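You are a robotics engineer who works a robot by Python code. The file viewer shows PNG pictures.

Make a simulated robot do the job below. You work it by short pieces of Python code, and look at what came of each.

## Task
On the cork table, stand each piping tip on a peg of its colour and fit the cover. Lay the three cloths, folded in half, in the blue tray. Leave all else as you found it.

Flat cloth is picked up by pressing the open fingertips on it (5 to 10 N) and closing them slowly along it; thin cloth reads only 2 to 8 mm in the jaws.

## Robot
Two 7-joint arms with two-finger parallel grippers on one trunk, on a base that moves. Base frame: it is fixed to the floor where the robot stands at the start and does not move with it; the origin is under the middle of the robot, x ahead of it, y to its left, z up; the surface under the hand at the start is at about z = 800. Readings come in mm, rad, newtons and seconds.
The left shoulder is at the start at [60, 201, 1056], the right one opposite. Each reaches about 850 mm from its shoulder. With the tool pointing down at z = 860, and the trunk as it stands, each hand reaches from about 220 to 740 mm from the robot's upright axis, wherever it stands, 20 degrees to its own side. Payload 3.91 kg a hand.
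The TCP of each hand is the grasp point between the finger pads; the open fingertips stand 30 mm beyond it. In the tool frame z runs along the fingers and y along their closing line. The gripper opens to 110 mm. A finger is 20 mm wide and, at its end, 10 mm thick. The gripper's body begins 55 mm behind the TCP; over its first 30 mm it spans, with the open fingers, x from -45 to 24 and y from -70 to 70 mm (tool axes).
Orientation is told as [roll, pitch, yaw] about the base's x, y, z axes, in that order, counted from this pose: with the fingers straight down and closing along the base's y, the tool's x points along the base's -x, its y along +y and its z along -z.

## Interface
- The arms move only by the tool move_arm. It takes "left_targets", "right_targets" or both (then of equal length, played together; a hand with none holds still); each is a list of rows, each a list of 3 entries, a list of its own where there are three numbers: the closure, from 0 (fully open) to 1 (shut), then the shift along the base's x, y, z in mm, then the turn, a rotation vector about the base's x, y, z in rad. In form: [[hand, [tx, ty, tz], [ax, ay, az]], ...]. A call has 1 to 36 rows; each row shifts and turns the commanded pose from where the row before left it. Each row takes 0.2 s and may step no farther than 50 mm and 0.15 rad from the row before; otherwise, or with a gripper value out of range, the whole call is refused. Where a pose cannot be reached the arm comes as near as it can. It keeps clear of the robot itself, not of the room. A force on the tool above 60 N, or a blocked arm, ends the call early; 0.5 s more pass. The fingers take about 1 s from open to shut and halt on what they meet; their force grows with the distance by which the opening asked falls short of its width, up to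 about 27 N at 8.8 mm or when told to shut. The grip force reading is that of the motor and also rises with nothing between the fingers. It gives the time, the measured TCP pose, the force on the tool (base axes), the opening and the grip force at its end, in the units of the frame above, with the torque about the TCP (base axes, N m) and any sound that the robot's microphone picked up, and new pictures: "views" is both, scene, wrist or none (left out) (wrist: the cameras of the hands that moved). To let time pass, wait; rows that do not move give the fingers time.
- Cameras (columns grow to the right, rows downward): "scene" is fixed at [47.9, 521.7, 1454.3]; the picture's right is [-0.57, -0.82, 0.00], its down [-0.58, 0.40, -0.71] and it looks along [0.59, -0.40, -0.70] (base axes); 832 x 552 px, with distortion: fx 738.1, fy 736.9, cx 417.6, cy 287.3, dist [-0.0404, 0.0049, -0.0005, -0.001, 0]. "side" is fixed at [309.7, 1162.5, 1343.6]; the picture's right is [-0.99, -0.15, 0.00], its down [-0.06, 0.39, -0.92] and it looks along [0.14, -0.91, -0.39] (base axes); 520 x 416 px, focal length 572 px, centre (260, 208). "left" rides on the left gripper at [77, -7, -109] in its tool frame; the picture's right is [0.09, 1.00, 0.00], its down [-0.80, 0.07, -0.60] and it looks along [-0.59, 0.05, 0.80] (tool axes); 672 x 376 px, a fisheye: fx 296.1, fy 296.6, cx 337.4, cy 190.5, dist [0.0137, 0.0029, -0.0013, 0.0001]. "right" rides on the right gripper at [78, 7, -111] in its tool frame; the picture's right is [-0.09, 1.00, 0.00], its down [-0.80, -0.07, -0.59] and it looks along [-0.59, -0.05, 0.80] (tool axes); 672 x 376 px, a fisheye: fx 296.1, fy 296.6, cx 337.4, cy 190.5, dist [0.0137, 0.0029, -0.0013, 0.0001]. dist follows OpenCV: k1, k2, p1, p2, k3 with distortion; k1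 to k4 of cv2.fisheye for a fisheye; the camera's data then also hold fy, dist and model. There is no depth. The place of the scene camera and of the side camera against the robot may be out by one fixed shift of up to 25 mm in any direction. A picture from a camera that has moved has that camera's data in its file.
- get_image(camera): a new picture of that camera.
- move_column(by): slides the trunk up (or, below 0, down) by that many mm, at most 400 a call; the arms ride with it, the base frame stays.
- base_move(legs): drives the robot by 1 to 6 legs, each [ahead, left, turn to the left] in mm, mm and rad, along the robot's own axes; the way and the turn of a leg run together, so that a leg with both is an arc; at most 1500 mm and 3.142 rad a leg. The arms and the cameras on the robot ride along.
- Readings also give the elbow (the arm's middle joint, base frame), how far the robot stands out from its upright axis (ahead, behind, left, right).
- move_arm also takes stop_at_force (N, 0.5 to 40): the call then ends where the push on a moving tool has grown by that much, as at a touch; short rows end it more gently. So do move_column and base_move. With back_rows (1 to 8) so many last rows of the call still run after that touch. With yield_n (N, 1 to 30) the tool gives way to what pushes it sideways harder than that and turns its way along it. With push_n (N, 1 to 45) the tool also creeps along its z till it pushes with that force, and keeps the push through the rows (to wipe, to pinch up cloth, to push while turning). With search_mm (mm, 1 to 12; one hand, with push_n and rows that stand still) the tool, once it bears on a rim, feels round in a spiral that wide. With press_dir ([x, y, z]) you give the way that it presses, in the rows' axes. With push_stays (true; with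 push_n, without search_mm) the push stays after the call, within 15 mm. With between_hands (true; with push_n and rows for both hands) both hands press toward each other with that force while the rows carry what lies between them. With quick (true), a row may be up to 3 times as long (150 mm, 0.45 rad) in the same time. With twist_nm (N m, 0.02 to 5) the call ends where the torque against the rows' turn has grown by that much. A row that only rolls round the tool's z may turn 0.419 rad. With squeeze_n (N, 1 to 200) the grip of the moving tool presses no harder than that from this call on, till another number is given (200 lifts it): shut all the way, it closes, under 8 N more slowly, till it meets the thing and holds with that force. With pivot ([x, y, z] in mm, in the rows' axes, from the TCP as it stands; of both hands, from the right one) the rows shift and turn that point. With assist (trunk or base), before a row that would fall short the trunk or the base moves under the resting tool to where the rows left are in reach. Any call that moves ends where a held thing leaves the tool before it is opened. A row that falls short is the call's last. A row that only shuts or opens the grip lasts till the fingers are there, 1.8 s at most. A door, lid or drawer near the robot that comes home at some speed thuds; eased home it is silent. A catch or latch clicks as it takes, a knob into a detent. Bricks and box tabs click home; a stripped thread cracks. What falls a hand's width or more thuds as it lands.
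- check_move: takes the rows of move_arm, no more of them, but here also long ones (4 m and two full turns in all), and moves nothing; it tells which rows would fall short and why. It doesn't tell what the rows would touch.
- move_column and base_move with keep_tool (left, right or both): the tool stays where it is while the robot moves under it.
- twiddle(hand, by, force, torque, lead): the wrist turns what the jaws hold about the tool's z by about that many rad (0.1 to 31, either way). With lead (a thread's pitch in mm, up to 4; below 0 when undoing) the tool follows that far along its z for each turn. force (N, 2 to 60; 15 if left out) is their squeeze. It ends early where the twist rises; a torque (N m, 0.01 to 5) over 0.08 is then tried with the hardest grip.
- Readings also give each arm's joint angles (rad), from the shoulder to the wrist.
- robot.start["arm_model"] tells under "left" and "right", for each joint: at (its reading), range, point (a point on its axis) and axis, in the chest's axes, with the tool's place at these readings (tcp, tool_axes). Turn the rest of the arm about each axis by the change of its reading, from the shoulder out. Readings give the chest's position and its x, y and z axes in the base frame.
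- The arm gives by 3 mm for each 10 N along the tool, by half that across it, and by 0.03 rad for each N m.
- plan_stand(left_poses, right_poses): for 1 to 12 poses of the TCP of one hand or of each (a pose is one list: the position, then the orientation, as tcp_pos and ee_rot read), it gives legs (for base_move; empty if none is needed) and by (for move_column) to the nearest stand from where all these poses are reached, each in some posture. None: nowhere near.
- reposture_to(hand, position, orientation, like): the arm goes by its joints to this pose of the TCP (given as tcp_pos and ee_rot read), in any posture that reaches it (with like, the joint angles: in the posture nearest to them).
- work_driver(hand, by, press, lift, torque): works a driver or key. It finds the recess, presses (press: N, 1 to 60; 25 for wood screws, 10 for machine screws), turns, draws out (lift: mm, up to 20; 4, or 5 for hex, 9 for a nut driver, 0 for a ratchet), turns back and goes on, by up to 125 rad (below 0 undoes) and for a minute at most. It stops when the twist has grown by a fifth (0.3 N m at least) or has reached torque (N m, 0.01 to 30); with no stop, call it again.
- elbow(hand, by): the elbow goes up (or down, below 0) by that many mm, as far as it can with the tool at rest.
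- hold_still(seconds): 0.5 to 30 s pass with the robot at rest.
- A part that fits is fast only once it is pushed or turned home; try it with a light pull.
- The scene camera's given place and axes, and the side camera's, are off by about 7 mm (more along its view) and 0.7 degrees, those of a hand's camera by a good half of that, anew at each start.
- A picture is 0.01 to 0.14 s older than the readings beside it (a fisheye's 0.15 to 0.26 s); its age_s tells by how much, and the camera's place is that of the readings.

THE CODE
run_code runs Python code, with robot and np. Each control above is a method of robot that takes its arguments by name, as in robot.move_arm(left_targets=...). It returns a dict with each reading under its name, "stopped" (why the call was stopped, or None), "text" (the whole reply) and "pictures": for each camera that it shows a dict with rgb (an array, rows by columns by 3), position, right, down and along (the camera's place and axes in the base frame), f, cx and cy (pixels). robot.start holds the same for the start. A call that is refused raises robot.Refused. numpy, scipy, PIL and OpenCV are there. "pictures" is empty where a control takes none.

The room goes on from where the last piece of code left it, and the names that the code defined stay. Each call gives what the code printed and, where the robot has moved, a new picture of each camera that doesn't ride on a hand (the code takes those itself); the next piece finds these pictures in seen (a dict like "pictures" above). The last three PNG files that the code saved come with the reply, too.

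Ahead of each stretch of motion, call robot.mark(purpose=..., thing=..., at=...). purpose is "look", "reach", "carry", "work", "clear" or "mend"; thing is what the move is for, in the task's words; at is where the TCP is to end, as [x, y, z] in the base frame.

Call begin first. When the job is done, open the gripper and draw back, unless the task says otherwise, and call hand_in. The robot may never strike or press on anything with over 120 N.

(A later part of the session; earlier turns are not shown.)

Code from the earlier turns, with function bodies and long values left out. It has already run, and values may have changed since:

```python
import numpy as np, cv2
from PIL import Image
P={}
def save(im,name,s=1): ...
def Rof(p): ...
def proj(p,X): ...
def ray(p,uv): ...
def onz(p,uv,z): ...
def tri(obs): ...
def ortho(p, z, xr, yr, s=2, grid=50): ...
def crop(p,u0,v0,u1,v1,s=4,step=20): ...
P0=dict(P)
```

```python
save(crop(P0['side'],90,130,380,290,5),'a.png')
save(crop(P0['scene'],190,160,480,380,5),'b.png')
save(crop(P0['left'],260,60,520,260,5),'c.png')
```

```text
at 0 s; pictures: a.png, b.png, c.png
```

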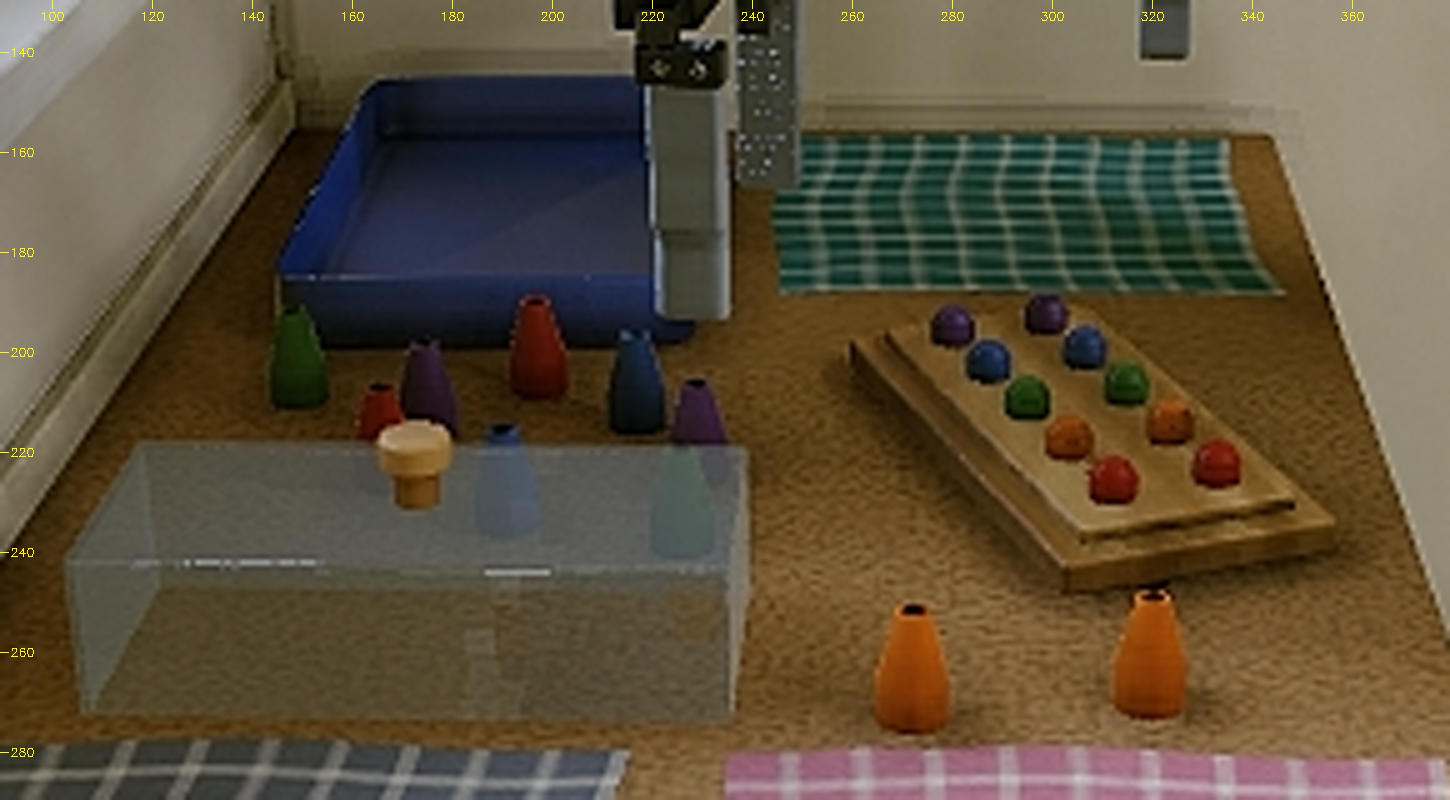

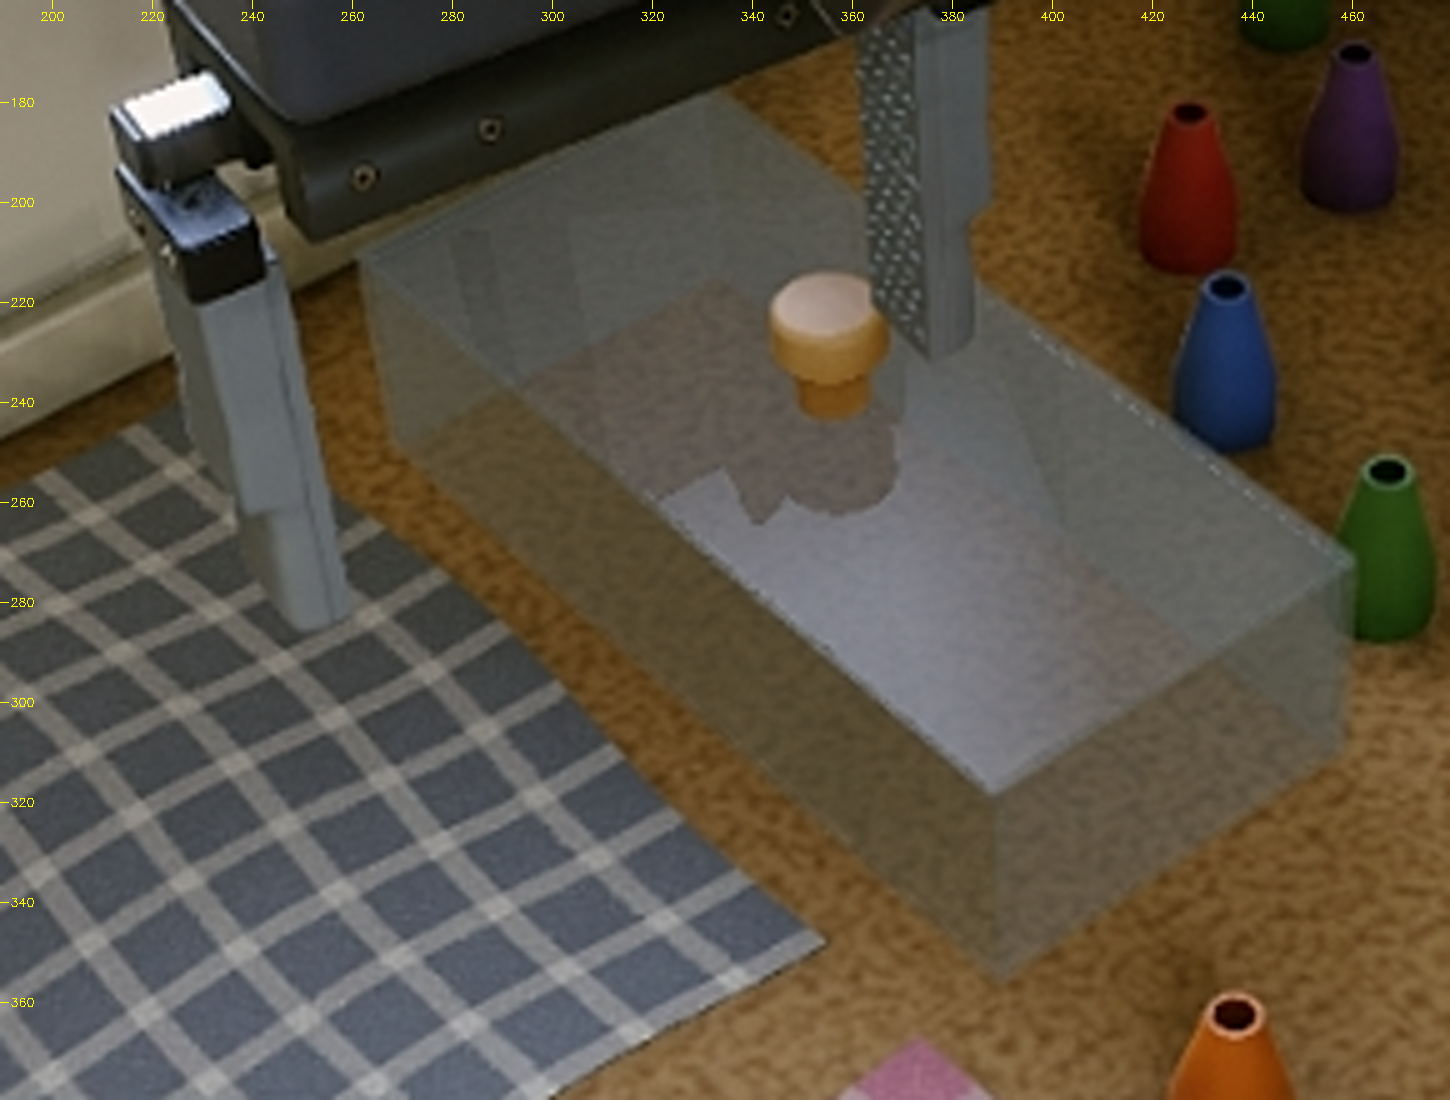

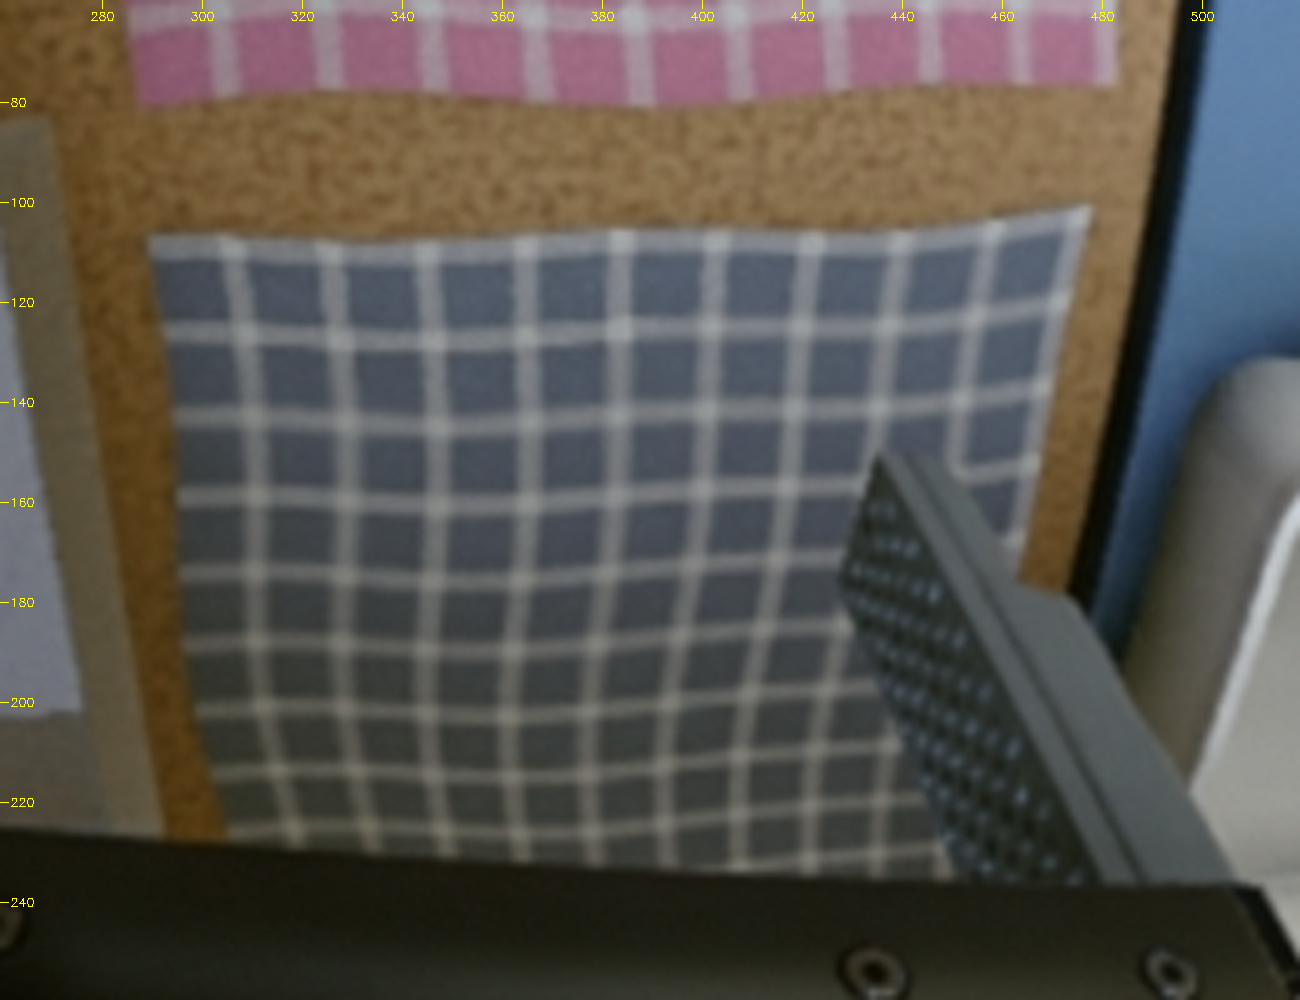

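```python
from scipy.spatial.transform import Rotation as Rot
from scipy.optimize import least_squares
R0=np.diag([-1.,1,-1])
def Rtool(e): return Rot.from_euler('xyz',e).as_matrix()@R0
def cp(u0,v0,s): return lambda X,Y:(u0+X/s-.5,v0+Y/s-.5)
views={}
for c in P0:
    views[c+'0']=dict(p=P0[c],cam=c)
for h in ['left','right']:
    views[h+'0'].update(t=np.array(robot.start[h+'_tcp_pos']),R=Rtool(robot.start[h+'_ee_rot']))
OBS=[]
def add(view,f,d,sig=0.5):
    for k,v in d.items(): OBS.append((view,k,np.array(f(*v)),sig))
f=cp(400,110,4)
add('scene0',f,dict(G2=(190,117),P2=(244,243),R1=(112,290),R2=(447,238),B2=(477,355),B1=(142,430),P1=(432,479),G1=(270,577),O1=(148,1011),O2=(433,1192)),.3)
add('scene0',f,dict(pRa=(735,921),pOa=(785,812),pGa=(831,711),pBa=(875,615),pPa=(915,527),pRb=(907,981),pOb=(952,869),pGb=(993,763),cRa=(611,995),cRb=(964,1123),cPa=(846,494),bRa=(545,1030),bRb=(992,1195),bPa=(818,482)),.7)
f=cp(240,0,4)
add('right0',f,dict(O2=(1328,267),O1=(1323,537),P1=(724,890)),.3)
add('right0',f,dict(pRb=(856,165),pOb=(698,252),pGb=(539,340),pBb=(386,432),pPb=(243,522),pRa=(928,326),pOa=(779,404),pGa=(629,487),pBa=(483,570),pPa=(344,650),cRb=(877,22),cRa=(1015,342),cPb=(124,480),cPa=(325,720),bPb=(66,461),bPa=(323,752),bRa=(1050,350),pinkFR=(1290,632),greenFL=(83,863)),.6)
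add('right0',cp(0,0,2),dict(greenNL=(368,87),greenNR=(127,232),greyNL=(1299,308)),.8)
f=cp(0,0,5)
add('left0',f,dict(O1=(1239,181),G1=(803,643),P1=(617,667),B2=(527,784),R2=(507,925),B1=(834,886),P2=(668,1024),R1=(795,1045),G2=(667,1167)),.3)
add('left0',f,dict(cPa=(340,457),greenFL=(264,634),pinkFR=(1440,408),greyNR=(1450,536),tNR=(870,543),tNL=(1295,494),uNL=(1350,417),uNR=(975,462)),.7)
add('left0',cp(260,60,5),dict(greyNL=(1092,205),pinkFL=(1116,85)),.6)
f=cp(90,130,5)
add('side0',f,dict(O1=(913,609),O2=(1152,596),P1=(695,382),B1=(502,428),R1=(381,386),P2=(423,341),G2=(293,309),R2=(535,299),B2=(633,333)),.4)
add('side0',f,dict(knob=(414,434),tNL=(735,573),tNR=(747,449),tFR=(138,443),tFL=(66,562),uNL=(733,722),uFL=(82,714),cRa=(1083,531),cRb=(1294,497),bRa=(1066,569),bRb=(1336,520),bPa=(851,342),greenFL=(779,293),greenNL=(1285,295),greenNR=(1229,141),greyNR=(630,752),pinkFR=(725,758)),.7)
add('side0',cp(0,0,3),dict(greyNL=(606,1118),pinkFL=(681,1122),pinkNL=(1239,1128),pinkNR=(1139,846),greyFR=(219,839)),.7)
f=cp(190,160,5)
add('scene0',f,dict(knob=(825,303),tNL=(993,793),tNR=(1355,560),tFL=(358,260),tFR=(718,88),uNL=(1000,982),uNR=(1343,752),uFL=(395,448),greyNR=(826,940),pinkFR=(920,1038)),.7)
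add('scene0',cp(0,0,1),dict(greyNL=(152,486),pinkFL=(169,513),pinkNR=(555,527),greyFL=(43,337)),1)
# fixed points (fingertip corners)
FIX=[]
def fx(view,uv,hand_view,tp,sig=1.0):
    v=views[hand_view];FIX.append((view,np.array(uv),v['t']+v['R']@np.array(tp,float),sig))
fx('left0',cp(0,0,5)(1215,678),'left0',(10,-55,30));fx('left0',cp(0,0,5)(1226,820),'left0',(-10,-55,30))
fx('left0',cp(260,60,5)(880,452),'left0',(10,55,30));fx('left0',cp(260,60,5)(838,580),'left0',(-10,55,30))
fx('right0',cp(240,0,4)(821,507),'right0',(10,55,30));fx('right0',cp(240,0,4)(806,637),'right0',(-10,55,30))
fx('right0',cp(0,0,2)(457,291),'right0',(10,-55,30));fx('right0',cp(0,0,2)(477,352),'right0',(-10,-55,30))
fx('scene0',cp(190,160,5)(353,612),'left0',(10,55,30),1.5);fx('scene0',cp(190,160,5)(930,360),'left0',(10,-55,30),1.5)
fx('side0',cp(90,130,5)(696,319),'left0',(0,65,30),1);fx('side0',cp(90,130,5)(769,188),'left0',(0,-55,30),1);fx('side0',cp(90,130,5)(1164,59),'right0',(0,65,30),1)
for v,uv,X,s in FIX: print(v,uv,proj(views[v]['p'],X)[0]-uv)
CAMS=['scene','side','left','right']
COR={c:np.zeros(6) for c in CAMS}
def corr(p,x):
    q=dict(p);R=Rof(p)
    q['position']=p['position']+R.T@x[:3]
    Rn=Rot.from_rotvec(x[3:]*1e-3).as_matrix()@R
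    q['right'],q['down'],q['along']=Rn
    return q
PT={}
def group(k):
    k=k.split('_')[0]
    if len(k)==2 and k[1] in '12': return 'tip'
    if k[:4] in('pink','grey','gree') or (k[0]=='u' and len(k)==3): return 'table'
    if len(k)==3 and k[0] in 'pcbt': return k[0]
    return None
GZ=dict(tip=845,table=800,p=835,c=820,b=812,t=865)
def bundle(verbose=True):
    names=sorted({o[1] for o in OBS});idx={k:i for i,k in enumerate(names)}
    for k in names:
        if k not in PT:
            o=[o for o in OBS if o[1]==k][0];PT[k]=onz(views[o[0]]['p'],o[2],GZ.get(group(k),880))[0]
    gs=list(GZ);vs=list(views);hv=[v for v in vs if views[v]['cam'] in('left','right')]
    x0=np.concatenate([np.concatenate([COR[c] for c in CAMS]),[GZ[g] for g in gs],np.zeros(6*len(hv)),np.concatenate([PT[k] for k in names])])
    n1=24+len(gs);n2=n1+6*len(hv)
    by={v:([idx[o[1]] for o in OBS if o[0]==v],np.array([o[2] for o in OBS if o[0]==v]),np.array([o[3] for o in OBS if o[0]==v])) for v in vs}
    gi=[(idx[k],gs.index(group(k))) for k in names if group(k)]
    def res(x,parts=False):
        C={c:x[6*i:6*i+6] for i,c in enumerate(CAMS)};X=x[n2:].reshape(-1,3);r=[];pp={}
        for v in vs:
            c=C[views[v]['cam']];q=corr(views[v]['p'],c)
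            for vv,uv,Xf,s in FIX:
                if vv==v: r.append((proj(q,Xf)[0]-uv)/s)
            if v in hv:
                j=hv.index(v);q=corr(views[v]['p'],c+x[n1+6*j:n1+6*j+6])
            ii,uv,sg=by[v]
            if len(ii):
                e=proj(q,X[ii])-uv;pp[v]=e;r.append((e/sg[:,None]).ravel())
        for c in CAMS:
            r.append(C[c]/(np.array([15,15,15,10,10,10]) if c in('scene','side') else np.array([3,3,4,6,6,6])))
        r.append((x[n1:n2].reshape(-1,6)/np.array([.4,.4,.4,1.5,1.5,1.5])).ravel())
        r.append(np.array([(X[i,2]-x[24+g])/(0.3 if gs[g]!='table' else 1.0) for i,g in gi]))
        r.append(np.array(EXTRA(dict(zip(names,X)),dict(zip(gs,x[24:n1])))))
        return pp if parts else np.concatenate(r)
    s=least_squares(res,x0,loss='soft_l1',f_scale=2)
    x=s.x
    for i,c in enumerate(CAMS): COR[c]=x[6*i:6*i+6].copy()
    for i,g in enumerate(gs): GZ[g]=x[24+i]
    for k in names: PT[k]=x[n2:].reshape(-1,3)[idx[k]].copy()
    cov=np.linalg.pinv(s.jac.T@s.jac);sd=np.sqrt(np.diag(cov))
    if verbose:
        print('cost',s.cost,len(s.fun));
        for i,c in enumerate(CAMS): print(c,COR[c].round(1),sd[6*i:6*i+6].round(1))
        print({g:round(z,1) for g,z in GZ.items()},sd[24:n1].round(1))
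        pp=res(x,True)
        for v in pp:
            print(v,'rms',np.sqrt((pp[v]**2).mean()).round(2),[(names[i],e.round(1).tolist()) for i,e in zip(by[v][0],pp[v]) if np.abs(e).max()>1.3])
    return {k:sd[n2:].reshape(-1,3)[idx[k]] for k in names}
def EXTRA(X,G): return [(G['table']-800)/10]
np.set_printoptions(suppress=True,linewidth=200)
SD=bundle()
for k in PT: print(k,PT[k].round(1),SD[k].round(1))
```

```text
left0 [242.5 135.1] [-9.2200231  -4.85259751]
left0 [244.7 163.5] [-8.15046308 -1.1531194 ]
left0 [435.5 149.9] [ 1.87618753 -3.54283645]
left0 [427.1 175.5] [1.31961405 1.16186644]
right0 [444.75 126.25] [-8.37100911  5.21069404]
right0 [441.   158.75] [-7.55697212  4.54122843]
right0 [228. 145.] [6.87623938 2.45234046]
right0 [238.  175.5] [5.82990511 1.79758594]
scene0 [260.1 281.9] [7.30468728 6.82564406]
scene0 [375.5 231.5] [3.60111166 7.88381034]
side0 [228.7 193.3] [-5.48326382  3.47255863]
side0 [243.3 167.1] [-4.97852957  3.36779245]
side0 [322.3 141.3] [-4.70711652  2.84776151]
cost 36.38630479110101 335
scene [-0.3  4.7 10.9  2.1 -5.5 -1.4] [2.4 2.  1.9 2.5 3.1 2.4]
side [-7.2  4.3 11.7  1.4  2.3 -2.9] [2.6 2.1 3.9 1.8 2.4 2.3]
left [-1.6  0.2 -9.9 -2.4  2.6 -1.8] [0.6 0.7 0.8 3.6 2.7 2.4]
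right [-0.3 -0.1 11.2  4.4  1.3 -5.9] [0.6 0.6 0.7 3.5 3.  2.3]
{'tip': np.float64(843.1), 'table': np.float64(798.7), 'p': np.float64(837.2), 'c': np.float64(821.6), 'b': np.float64(813.4), 't': np.float64(861.7)} [0.9 1.2 1.1 1.1 1.2 1.3]
scene0 rms 0.27 []
side0 rms 0.39 [('tNL', [-1.5, -0.1]), ('tFR', [1.5, -0.3])]
left0 rms 0.24 []
right0 rms 0.26 []
B1 [640.4  79.7 843. ] [1.3 0.9 1. ]
B2 [609.2 -33.9 843. ] [1.3 1.1 1. ]
G1 [561.1  89.  843.1] [1.  0.8 1. ]
G2 [775.3 -39.3 843.1] [1.9 1.5 1. ]
O1 [444.8 219.2 843.1] [0.7 0.6 1. ]
O2 [357.3 195.  843. ] [0.7 0.7 0.9]
P1 [568.7  19.2 843. ] [1.  0.8 1. ]
P2 [702.5  -8.4 843.1] [1.6 1.3 1. ]
R1 [705.9  44.8 843.2] [1.6 1.2 1. ]
R2 [665.5 -68.5 843.1] [1.5 1.3 1. ]
bPa [ 520.7 -109.6  813.4] [1.4 1.2 1.2]
bPb [ 412.2 -170.   813.4] [1.2 1.3 1.2]
bRa [396.6 118.4 813.4] [0.9 0.9 1.2]
bRb [287.7  59.2 813.4] [1.  1.4 1.2]
cPa [ 503.7 -105.6  821.5] [1.3 1.1 1.1]
cPb [ 417.1 -152.   821.6] [1.2 1.2 1.2]
cRa [391.5 101.  821.6] [0.9 0.8 1.1]
cRb [305.2  54.2 821.6] [0.8 0.9 1.1]
greenFL [ 573.9 -208.   798.6] [1.8 1.8 1.5]
greenNL [ 314.2 -243.6  798.5] [1.3 1.9 1.5]
greenNR [ 353.5 -499.1  798.5] [1.9 4.4 1.6]
greyFL [767.2 553.5 798.7] [3.2 2.  1.6]
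greyFR [806.5 299.6 798.7] [2.9 3.4 1.6]
greyNL [505.5 518.2 798.7] [1.2 1.3 1.4]
greyNR [544.5 261.7 798.7] [1.2 0.9 1.4]
knob [640.8 196.7 892.1] [1.9 1.6 1.8]
pBa [447.8 -55.3 837.2] [1.  0.9 1.1]
pBb [405.5 -77.6 837.2] [1.  0.9 1.1]
pGa [426.1 -15.  837.2] [1.  0.8 1.1]
pGb [384.  -37.6 837.2] [0.9 0.8 1.1]
pOa [404.4  25.2 837.2] [0.9 0.8 1.1]
pOb [362.7   2.6 837.2] [0.9 0.8 1.1]
pPa [469.5 -95.7 837.2] [1.1 1.  1.1]
pPb [ 427.  -117.9  837.2] [1.1 1.  1.1]
pRa [382.9  65.8 837.2] [0.8 0.8 1.1]
pRb [340.8  43.1 837.2] [0.8 0.8 1.1]
pinkFL [469.4 515.5 798.5] [1.2 1.2 1.3]
pinkFR [508.5 259.5 799. ] [1.1 0.9 1.4]
pinkNL [208.4 480.  798.7] [1.7 2.5 1.6]
pinkNR [247.9 223.2 798.9] [1.2 1.5 1.5]
tFL [754.7 265.8 861.7] [2.1 1.5 1.3]
tFR [767.8 155.4 861.6] [2.5 1.8 1.3]
tNL [511.5 235.7 861.8] [1.1 0.9 1.3]
tNR [525.3 127.2 861.7] [1.1 1.1 1.3]
uFL [755.2 265.4 798.4] [2.2 1.5 1.5]
uNL [511.8 235.2 798.7] [1.2 0.9 1.4]
uNR [525.5 127.3 798.5] [1.3 1.2 1.6]
at 0 s; pictures: none, as the robot has not moved
```

```python
def C(p,cam): return corr(p,COR[cam])
Q={c:C(P0[c],c) for c in P0}
save(np.vstack([ortho(Q['left'],835,(500,950),(-550,150),2)]),'a.png')
save(crop(P0['side'],380,150,520,416,5),'b.png')
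save(crop(P0['scene'],560,350,832,552,5),'c.png')
for z in (0,150,250,300,350): print(z,onz(Q['side'],[(425,373),(470,375),(493,380)],z).round())
print('leg',onz(Q['scene'],[(697,497),(685,487)],0).round())
print('table front edge',onz(Q['scene'],[(575,545),(700,418)],799).round(),onz(Q['side'],[(424,388),(344,157),(148,156),(162,385)],799).round(), onz(Q['right'],[(53,103),(200,14)],799).round())
print('sill corner',tri([(Q['side'],(126,112)),(Q['left'],(90,325))]))
for z in (1000,1030,1060):
  print(z,onz(Q['side'],[(126,112),(0,230)],z).round(), onz(Q['scene'],[(0,152),(215,85)],z).round())
for pose in [[775,-39,845,0,0,0],[705,45,845,0,0,0],[640,197,890,0,0,0]]:
    print(robot.plan_stand(right_poses=[pose])['text']); print(robot.plan_stand(left_poses=[pose])['text'])
```

```text
0 [[   0. -545.    0.]
 [-155. -558.    0.]
 [-229. -543.    0.]]
150 [[  36. -354.  150.]
 [-102. -366.  150.]
 [-168. -352.  150.]]
250 [[  60. -227.  250.]
 [ -66. -237.  250.]
 [-127. -225.  250.]]
300 [[  72. -163.  300.]
 [ -49. -173.  300.]
 [-106. -161.  300.]]
350 [[  84.  -99.  350.]
 [ -31. -109.  350.]
 [ -86.  -98.  350.]]
leg [[ 365. -446.    0.]
 [ 396. -443.    0.]]
table front edge [[224. 220. 799.]
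 [252.  12. 799.]] [[ 195.  504.  799.]
 [ 326. -503.  799.]
 [ 914. -427.  799.]
 [ 552.  553.  799.]] [[ 329. -512.  799.]
 [ 286. -215.  799.]]
sill corner (array([ 819.42661867,  -60.78276314, 1026.35333064]), [0.7, 0.7])
1000 [[ 861. -162. 1000.]
 [ 782.  510. 1000.]] [[ 838.  510. 1000.]
 [ 835.  265. 1000.]]
1030 [[ 812.  -44. 1030.]
 [ 741.  568. 1030.]] [[ 785.  510. 1030.]
 [ 782.  282. 1030.]]
1060 [[ 764.   74. 1060.]
 [ 699.  626. 1060.]] [[ 731.  511. 1060.]
 [ 729.  299. 1060.]]
legs: [[225.0, 0.0, 0.0], [0.0, 0.0, 0.262]]
by: -200.0
legs: [[225.0, -75.0, 0.0], [0.0, 0.0, -0.262]]
by: -200.0
legs: [[225.0, 75.0, 0.0]]
by: -200.0
legs: [[225.0, 0.0, 0.0]]
by: -200.0
legs: [[225.0, 75.0, 0.0], [0.0, 0.0, 0.262]]
by: -200.0
legs: [[150.0, 0.0, 0.0]]
by: -200.0
at 0 s; pictures: scene, side, a.png, b.png, c.png
```

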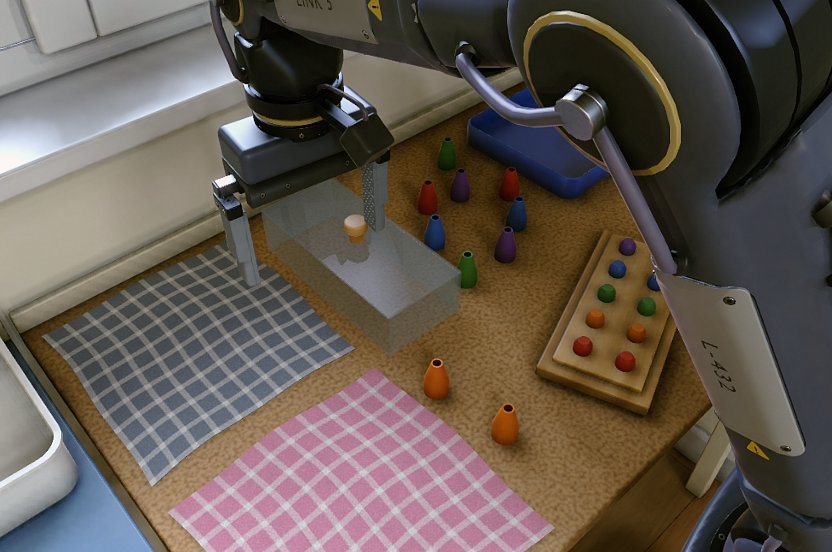

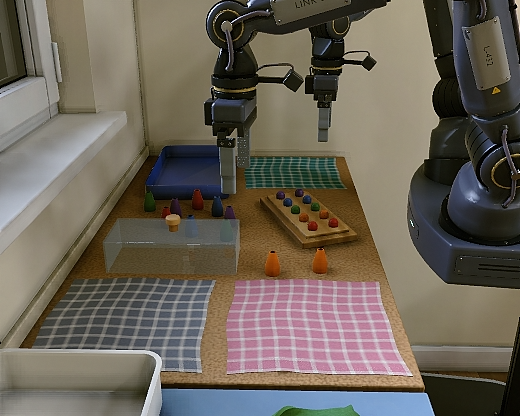

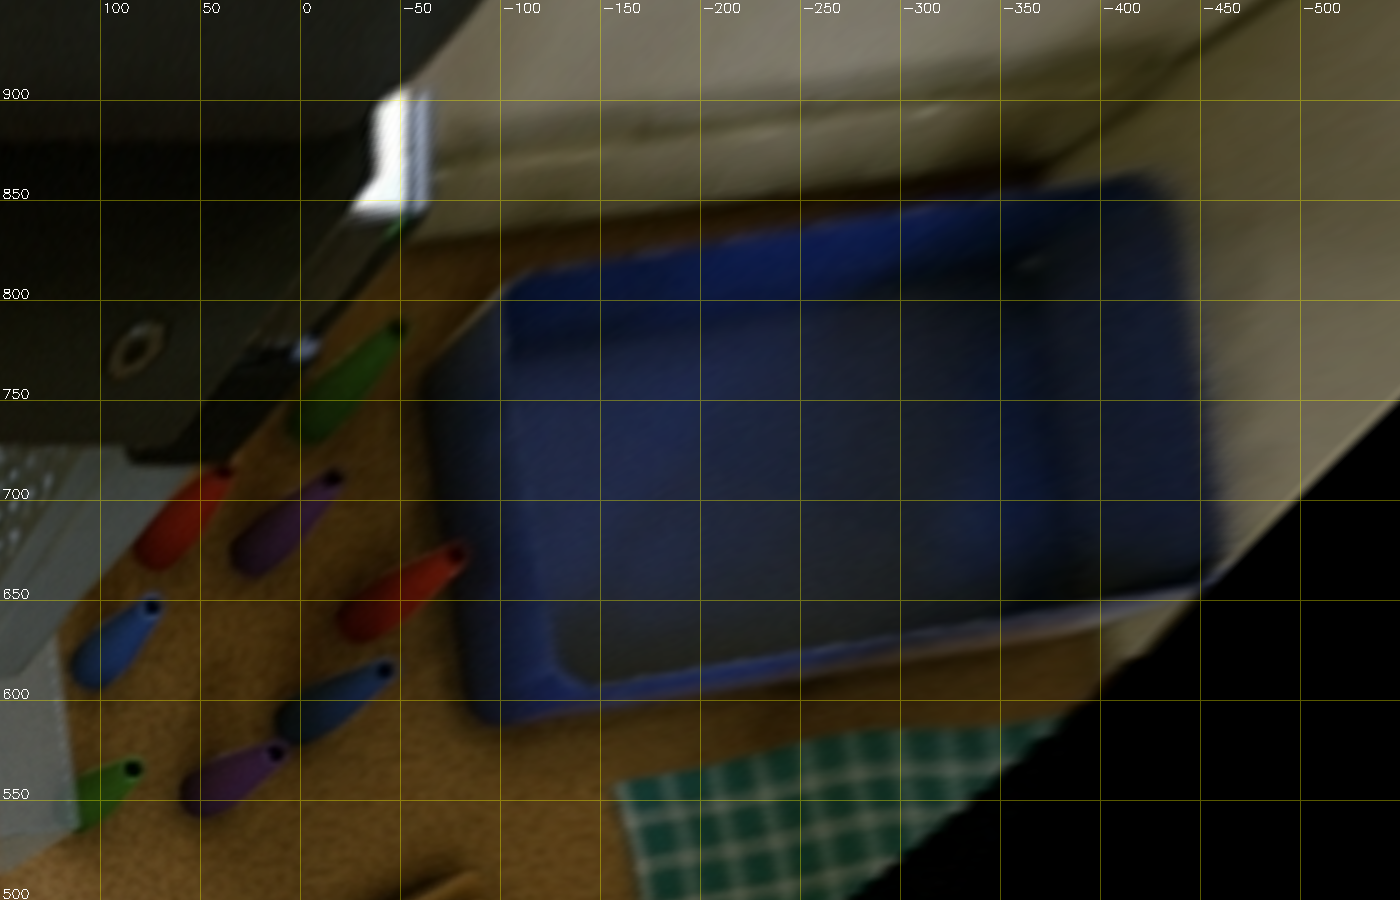

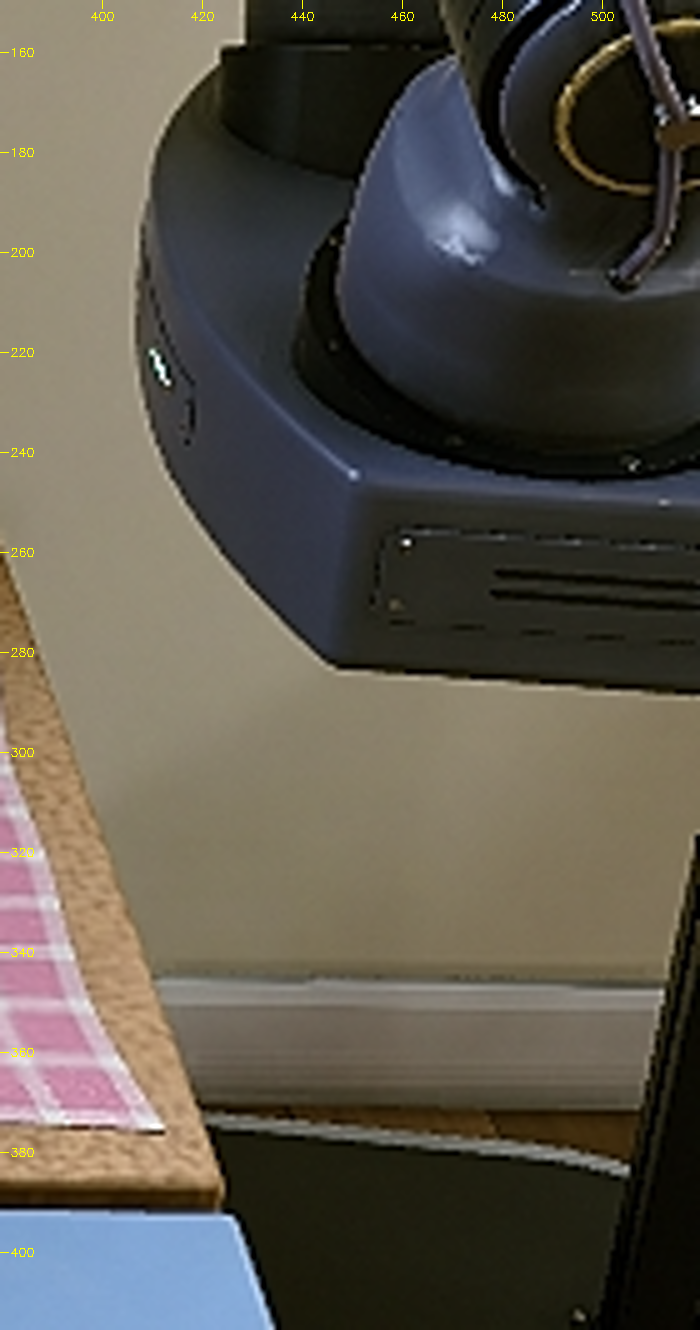

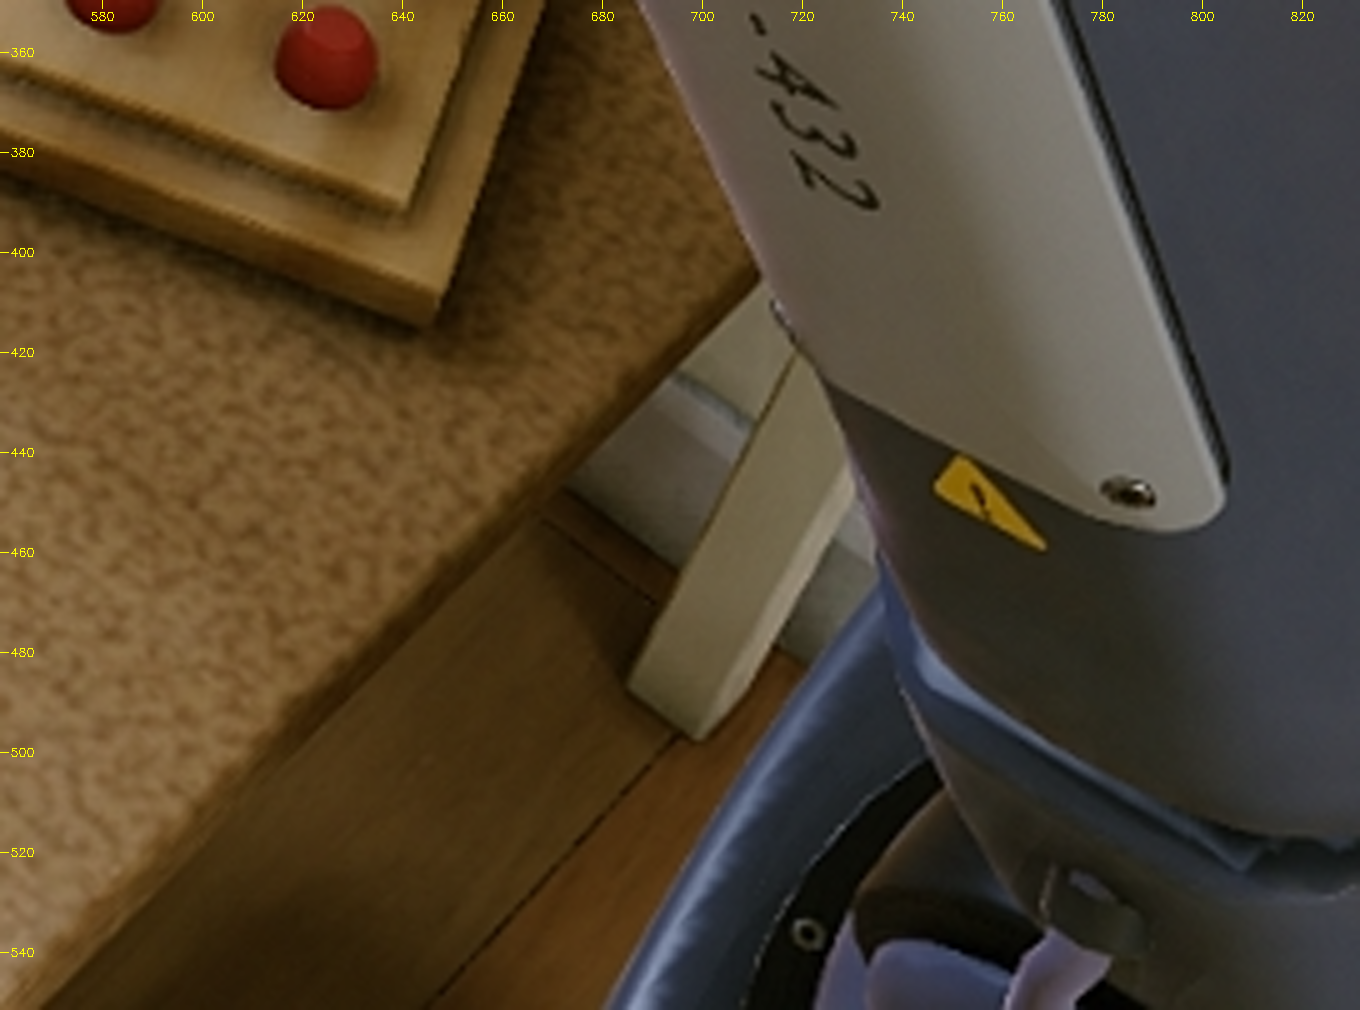

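```python
def ony(p,uv,y):
    d=ray(p,uv);t=(y-p['position'][1])/d[:,1];return p['position']+d*t[:,None]
for y in (200,225,250): print(y,ony(Q['side'],[(446,283),(450,244),(519,288)],y).round())
for y in (-30,0,30,60):print(y,ony(Q['side'],[(407,215),(410,235)],y).round())
for z in (860,880,900): print(z,onz(Q['scene'],[(683,550),(705,505),(737,467)],z).round())
print('shoulder', proj(Q['side'],[[61,145,905],[61,200,1056]]))
ST=robot.start
def pose(h): return np.array(ST[h+'_tcp_pos']),Rtool(ST[h+'_ee_rot'])
def RT(yaw,lean=0,roll=0):
    # yaw about z (deg); lean>0: fingers point ahead (wrist toward camera side); roll about the tool's x
    return Rot.from_euler('z',yaw,degrees=True).as_matrix()@Rot.from_euler('y',-lean,degrees=True).as_matrix()@Rot.from_euler('x',roll,degrees=True).as_matrix()@R0
def chk(h,wps,start=None):
    t,R=start or pose(h);rows=[]
    for X,Rn in wps:
        rows.append([0,(np.array(X)-t).tolist(),Rot.from_matrix(Rn@R.T).as_rotvec().tolist()]);t=np.array(X,float);R=Rn
    r=robot.check_move(**{h+'_targets':rows});return r
for X,R in [((569,19,833),RT(0)),((702,-8,833),RT(0)),((702,-8,833),RT(0,15)),((775,-39,833),RT(0,30)),((706,45,833),RT(0,15)),((341,43,855),RT(-17)),((341,43,855),RT(73))]:
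    print(X,chk('right',[((X[0],X[1],950),R),(X,R)])['text'])
print(chk('right',[((569,19,833),RT(0))]).keys())
```

```text
200 [[124. 200. 793.]
 [127. 200. 873.]
 [ -3. 200. 794.]]
225 [[129. 225. 807.]
 [132. 225. 885.]
 [  5. 225. 808.]]
250 [[134. 250. 821.]
 [137. 250. 897.]
 [ 14. 250. 822.]]
-30 [[180. -30. 825.]
 [169. -30. 777.]]
0 [[183.   0. 838.]
 [173.   0. 791.]]
30 [[187.  30. 851.]
 [176.  30. 806.]]
60 [[190.  60. 864.]
 [180.  60. 820.]]
860 [[152. 178. 860.]
 [169. 130. 860.]
 [177.  75. 860.]]
880 [[149. 189. 880.]
 [165. 143. 880.]
 [173.  91. 880.]]
900 [[145. 201. 900.]
 [161. 156. 900.]
 [168. 106. 900.]]
shoulder [[485.08512304 217.33899528]
 [505.75258596 147.00200408]]
(569, 19, 833) every row is in reach
(702, -8, 833) right hand would fall short: row 1, 2 (row 1: joint 4 at its end (1 is at the shoulder); short by 26.0 mm and 0.0 rad; no clear posture reaches the last pose from here; it does with the base 100.0 mm ahead and 0.0 to the left; it does with the tool turned by [0.367, -0.367, 0.0] rad about the base axes; with assist the robot looks for a place from which the rows are in reach)
(702, -8, 833) every row is in reach
(775, -39, 833) every row is in reach
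(706, 45, 833) every row is in reach
(341, 43, 855) every row is in reach
(341, 43, 855) every row is in reach
dict_keys(['stopped', 'text', 'every row is in reach', 'pictures'])
at 0 s; pictures: scene, side
```

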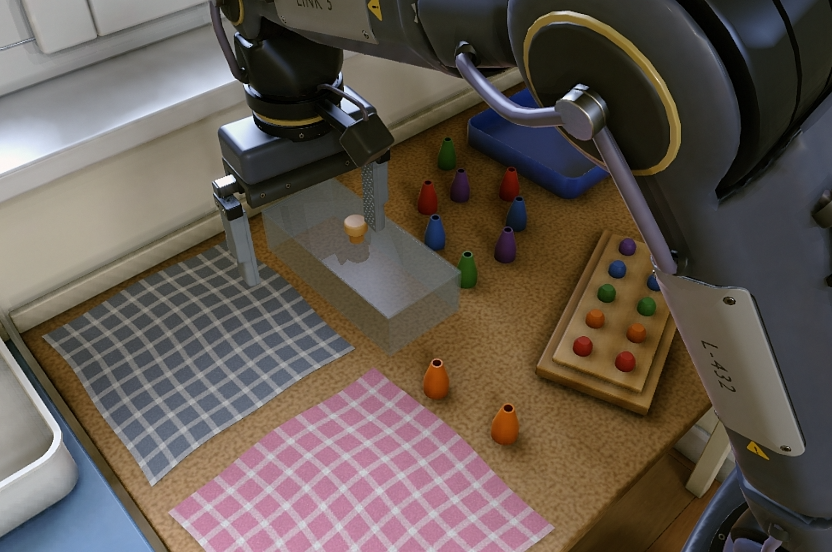

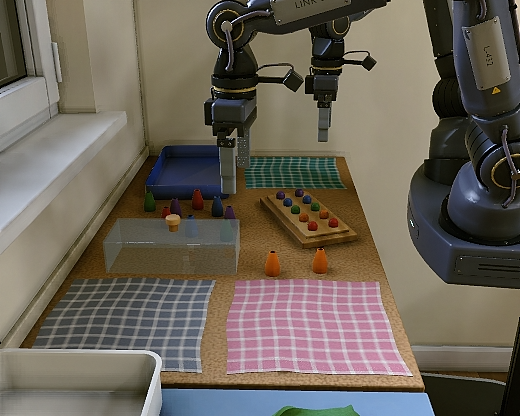

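```python
from scipy.spatial.transform import Slerp
ZT=GZ['table'];ZP=GZ['c']
GRIP={'left':0.,'right':0.}
def upd(r):
    global ST
    ST={**ST,**{k:v for k,v in r.items() if k not in('pictures',)}}
    return r
def dense(t,R,wps,blend=35):
    # wps: list of (X,R); corners rounded
    pts=[np.array(t,float)]+[np.array(w[0],float) for w in wps];Rs=[R]+[w[1] for w in wps]
    L=[max(np.linalg.norm(pts[i+1]-pts[i]),300*Rot.from_matrix(Rs[i+1]@Rs[i].T).magnitude(),1e-3) for i in range(len(wps))]
    S=np.concatenate([[0],np.cumsum(L)]);s=np.linspace(0,S[-1],max(int(S[-1]*2),20))
    def lin(s): return np.stack([np.interp(s,S,[p[k] for p in pts]) for k in range(3)],-1)
    X=lin(s);u=np.interp(s,S,np.arange(len(S)))
    for i in range(1,len(S)-1):
        b=min(blend,L[i-1]*(0.5 if i>1 else 0.7),L[i]*(0.5 if i<len(S)-2 else 0.7))
        m=(s>S[i]-b)&(s<S[i]+b);a=((s[m]-S[i]+b)/(2*b))[:,None]
        X[m]=(1-a)**2*lin(S[i]-b)+2*a*(1-a)*pts[i]+a*a*lin(S[i]+b)
    return s,X,u,Slerp(np.arange(len(S)),Rot.from_matrix(Rs))
def mkrows(h,wps,g=None,v=42,blend=35,n=None,start=None,gfrom=0.,gto=.7,ease=3):
    t,R=start or pose(h);s,X,u,sl=dense(t,R,wps,blend)
    if n is None:
        n=1
        while True:
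            w=np.minimum(1,np.minimum(np.arange(1,n+1),np.arange(n,0,-1))/ease)
            if s[-1]/w.sum()<=v: break
            n+=1
    w=np.minimum(1,np.minimum(np.arange(1,n+1),np.arange(n,0,-1))/ease)
    sk=np.cumsum(w)/w.sum()*s[-1];rows=[];g0=GRIP[h];g=g0 if g is None else g;Rp=Rot.from_matrix(R)
    for k in sk:
        x=np.array([np.interp(k,s,X[:,j]) for j in range(3)]);Rk=sl(min(np.interp(k,s,u),len(wps)))
        a=np.clip((k/s[-1]-gfrom)/max(gto-gfrom,1e-6),0,1)
        rows.append([float(g0+(g-g0)*a),(x-t).tolist(),(Rk*Rp.inv()).as_rotvec().tolist()]);t=x;Rp=Rk
    return rows
def brief(r,hs):
    print('t',r['time'],'stopped:',r['stopped'])
    for h in hs: print(' ',h,r[h+'_tcp_pos'],r[h+'_ee_rot'],'F',r[h+'_ft_force'],'open',r[h+'_opening'],'gf',r[h+'_grip_force'])
    ex=[l for l in r['text'].split('\n') if not l.startswith(('left_','right_','time','trunk travel','robot x','stands out','chest'))]
    if ex: print('  ',ex)
def run(L=None,Rr=None,**kw):
    a={};hs=[]
    if L: a['left_targets']=L;hs.append('left')
    if Rr: a['right_targets']=Rr;hs.append('right')
    r=upd(robot.move_arm(**a,**kw))
    if L: GRIP['left']=L[-1][0]
    if Rr: GRIP['right']=Rr[-1][0]
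    brief(r,hs);return r
def run1(h,rows,**kw): return run(L=rows,**kw) if h=='left' else run(Rr=rows,**kw)
def go(h,wps,g=None,kw={},**k): return run1(h,mkrows(h,wps,g,**k),**kw)
def clo(op): return 1-op/110
Z3=[0,0,0]
def snap(h,name=None):
    p=robot.get_image(camera=h)['pictures'][h]
    if name:
        views[name]=dict(p=p,cam=h)
        if h in('left','right'): views[name].update(t=pose(h)[0],R=pose(h)[1])
    return C(p,h)
# clearance model
def tipr(hh): return np.interp(hh,[0,13,44],[14.2,14.2,6.3])
def hand_pts(op):
    P=[]
    for sg in(-1,1):
        for z in np.arange(30,-56,-3):
            th=10 if z>2 else 17
            for x in np.linspace(-10,10,5):
                for y in np.linspace(0,th,4): P.append((x,sg*(op/2+y),z))
    for x in np.linspace(-45,24,8):
        for y in np.linspace(-75,75,16): P.append((x,y,-55))
    for x in (55,80,105):
        for y in(-25,0,25): P.append((x,y,-88))
    return np.array(P,float)
def clear(X,R,op,others,cover=True):
    W=hand_pts(op)@R.T+X;best=99
    for (x,y,z0) in others:
        hh=W[:,2]-z0;d=np.hypot(W[:,0]-x,W[:,1]-y)-tipr(hh);d=np.where(hh>44,np.hypot(np.maximum(d,0),hh-44),d);best=min(best,d.min())
    if cover:
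        e=(PT['tFL']-PT['tNL'])[:2];e/=np.linalg.norm(e);n=np.array([-e[1],e[0]]);c=(PT['tFL']+PT['tNR'])[:2]/2
        q=W[:,:2]-c;d=np.linalg.norm(np.stack([np.maximum(abs(q@e)-123,0),np.maximum(abs(q@n)-55,0),np.maximum(W[:,2]-862,0)],1),axis=1);best=min(best,d.min())
        d=np.hypot(np.maximum(np.linalg.norm(q,axis=1)-14,0),np.maximum(W[:,2]-893,0));best=min(best,d.min())
        e=np.array([np.cos(.135),np.sin(.135)]);n=np.array([-e[1],e[0]]);q=W[:,:2]-[730,-280]
        d=np.linalg.norm(np.stack([np.maximum(abs(q@e)-110,0),np.maximum(abs(q@n)-175,0),np.maximum(W[:,2]-840,0)],1),axis=1);best=min(best,d.min())
    return best
def grasp_tcp(xy,z0,R,lean):
    # fingertip's lower corner 3.5 mm over the foot of the tip; the tip's axis crosses the pad low
    s=np.sin(np.radians(lean));fwd=-R[:,0].copy();fwd[2]=0;fwd/=np.linalg.norm(fwd)
    ft=np.array([xy[0],xy[1],z0+3.5+10*s])+fwd*(8*s)
    return ft-30*R[:,2]
ORDER=[('right','P1','pPb',0),('right','B2','pBb',0),('right','R2','pRb',8),('right','P2','pPa',15),('right','G2','pGb',30),('left','G1','pGa',0),('left','B1','pBa',0),('left','R1','pRa',15),('left','O1','pOa',0),('left','O2','pOb',0)]
left=[o[1] for o in ORDER];placed=[]
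for h,tp,pg,lean in ORDER:
    left.remove(tp);ya=range(-90,91,15)
    oth=[(*PT[k][:2],ZT) for k in left]
    print(tp,'pick ',{y:round(clear(grasp_tcp(PT[tp],ZT,RT(y,lean),lean),RT(y,lean),46,oth)) for y in ya})
    oth=[(*PT[k][:2],ZP) for k in placed]
    print(pg,'place',{y-2:round(clear(grasp_tcp(PT[pg],ZP,RT(y-2,lean),lean),RT(y-2,lean),36,oth,False)) for y in ya})
    placed.append(pg)
```

```text
P1 pick  {-90: 30, -75: 38, -60: 40, -45: 32, -30: 25, -15: 21, 0: 21, 15: 18, 30: 17, 45: 17, 60: 18, 75: 23, 90: 30}
pPb place {-92: 99, -77: 99, -62: 99, -47: 99, -32: 99, -17: 99, -2: 99, 13: 99, 28: 99, 43: 99, 58: 99, 73: 99, 88: 99}
B2 pick  {-90: 20, -75: 26, -60: 34, -45: 41, -30: 46, -15: 39, 0: 32, 15: 24, 30: 19, 45: 16, 60: 17, 75: 16, 90: 20}
pBb place {-92: 15, -77: 20, -62: 26, -47: 20, -32: 15, -17: 9, -2: 3, 13: 0, 28: 2, 43: 0, 58: 3, 73: 8, 88: 15}
R2 pick  {-90: 28, -75: 28, -60: 21, -45: 14, -30: 7, -15: 4, 0: 3, 15: 2, 30: 1, 45: 3, 60: 8, 75: 15, 90: 24}
pRb place {-92: 94, -77: 99, -62: 99, -47: 99, -32: 94, -17: 79, -2: 71, 13: 72, 28: 72, 43: 66, 58: 64, 73: 73, 88: 73}
P2 pick  {-90: 30, -75: 25, -60: 19, -45: 10, -30: 2, -15: 3, 0: 5, 15: 4, 30: 7, 45: 14, 60: 22, 75: 28, 90: 27}
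pPa place {-92: 4, -77: 4, -62: 5, -47: 2, -32: 2, -17: 9, -2: 16, 13: 22, 28: 24, 43: 20, 58: 16, 73: 9, 88: 1}
G2 pick  {-90: 32, -75: 37, -60: 29, -45: 27, -30: 24, -15: 21, 0: 18, 15: 14, 30: 10, 45: 9, 60: 11, 75: 15, 90: 17}
pGb place {-92: 13, -77: 18, -62: 23, -47: 18, -32: 13, -17: 6, -2: 1, 13: 2, 28: 3, 43: 0, 58: -5, 73: -1, 88: 4}
G1 pick  {-90: 28, -75: 26, -60: 17, -45: 9, -30: 4, -15: 1, 0: 1, 15: 1, 30: 1, 45: 4, 60: 10, 75: 18, 90: 25}
pGa place {-92: 5, -77: 2, -62: 4, -47: 2, -32: 5, -17: 10, -2: 17, 13: 22, 28: 27, 43: 22, 58: 17, 73: 10, 88: 5}
B1 pick  {-90: 27, -75: 27, -60: 27, -45: 25, -30: 23, -15: 20, 0: 20, 15: 20, 30: 15, 45: 23, 60: 25, 75: 24, 90: 26}
pBa place {-92: 5, -77: 2, -62: 4, -47: 2, -32: 5, -17: 9, -2: 3, 13: 0, 28: 2, 43: 0, 58: 3, 73: 8, 88: 5}
R1 pick  {-90: 30, -75: 20, -60: 21, -45: 29, -30: 26, -15: 26, 0: 30, 15: 40, 30: 44, 45: 47, 60: 54, 75: 56, 90: 55}
pRa place {-92: 4, -77: 4, -62: 5, -47: 2, -32: 1, -17: 9, -2: 16, 13: 21, 28: 27, 43: 21, 58: 16, 73: 9, 88: 2}
O1 pick  {-90: 25, -75: 25, -60: 25, -45: 25, -30: 26, -15: 29, 0: 33, 15: 28, 30: 25, 45: 25, 60: 25, 75: 25, 90: 25}
pOa place {-92: 15, -77: 20, -62: 26, -47: 21, -32: 16, -17: 9, -2: 3, 13: 0, 28: 2, 43: 0, 58: 3, 73: 8, 88: 15}
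O2 pick  {-90: 84, -75: 81, -60: 75, -45: 75, -30: 81, -15: 96, 0: 99, 15: 99, 30: 91, 45: 80, 60: 75, 75: 76, 90: 83}
pOb place {-92: 5, -77: 2, -62: 3, -47: 2, -32: 5, -17: 8, -2: 3, 13: 0, 28: 2, 43: 0, 58: 3, 73: 8, 88: 5}
at 0 s; pictures: none, as the robot has not moved
```

```python
R=RT(-17);X=grasp_tcp(PT['P1'],ZT,R,0);print(X)
robot.mark(purpose='reach',thing='purple piping tip',at=X.tolist())
r=go('right',[(X+[0,0,105],R),(X+[0,0,58],R)],g=clo(50))
q=snap('right','right1')
def circ(c,r,z,n=48):
    a=np.linspace(0,2*np.pi,n,endpoint=False);return np.stack([c[0]+r*np.cos(a),c[1]+r*np.sin(a),np.full(n,z)],1)
TIP=[(0,14.2),(13,14.2),(44.3,6.3)];PEG=[(0,11.5),(6,11.5),(15.6,7)]
def hull(q,c,z0,prof):
    uv=proj(q,np.vstack([circ(c,r,z0+h) for h,r in prof])).astype(np.float32);return cv2.convexHull(uv)[:,0]
def overlay(q,items,s=2,box=None,pts=[]):
    u0,v0,u1,v1=box or (0,0,q['rgb'].shape[1],q['rgb'].shape[0])
    im=crop(q,u0,v0,u1,v1,s,20 if s>2 else 50)
    T=lambda uv:np.round(((uv-[u0,v0])+.5)*s*16-8).astype(np.int32)
    for c,z0,prof in items:
        cv2.polylines(im,[T(hull(q,c,z0,prof))],True,(255,255,255),1,cv2.LINE_AA,4)
        cv2.polylines(im,[T(proj(q,circ(c,prof[-1][1],z0+prof[-1][0])))],True,(255,255,255),1,cv2.LINE_AA,4)
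    for X in pts:
        cv2.circle(im,tuple(int(a) for a in T(proj(q,X))[0]),32,(0,255,255),1,cv2.LINE_AA,4)
    return im
TIPS=['P1','B2','R2','P2','G2','G1','B1','R1','O1','O2']
def fingpts(h):
    t,R=pose(h);o=ST[h+'_opening']/2;return [t+R@np.array([x,y,30]) for x in(-10,10) for y in(-o,o)]
save(overlay(q,[(PT[k],ZT,TIP) for k in TIPS[:-2]],4,(170,0,520,270),fingpts('right')),'a.png');save(q['rgb'],'b.png',2)
```

```text
[568.660831    19.18860021 832.15392241]
t 3.0 stopped: None
  right [567.6, 20.3, 889.9] [0.0, 0.001, -0.293] F [0.0, 0.0, 0.3] open 49.5 gf 0.1
   ["right joints allow a turn about the tool's z of: [2.618, -4.189]"]
at 3 s; pictures: scene, side, a.png, b.png
```

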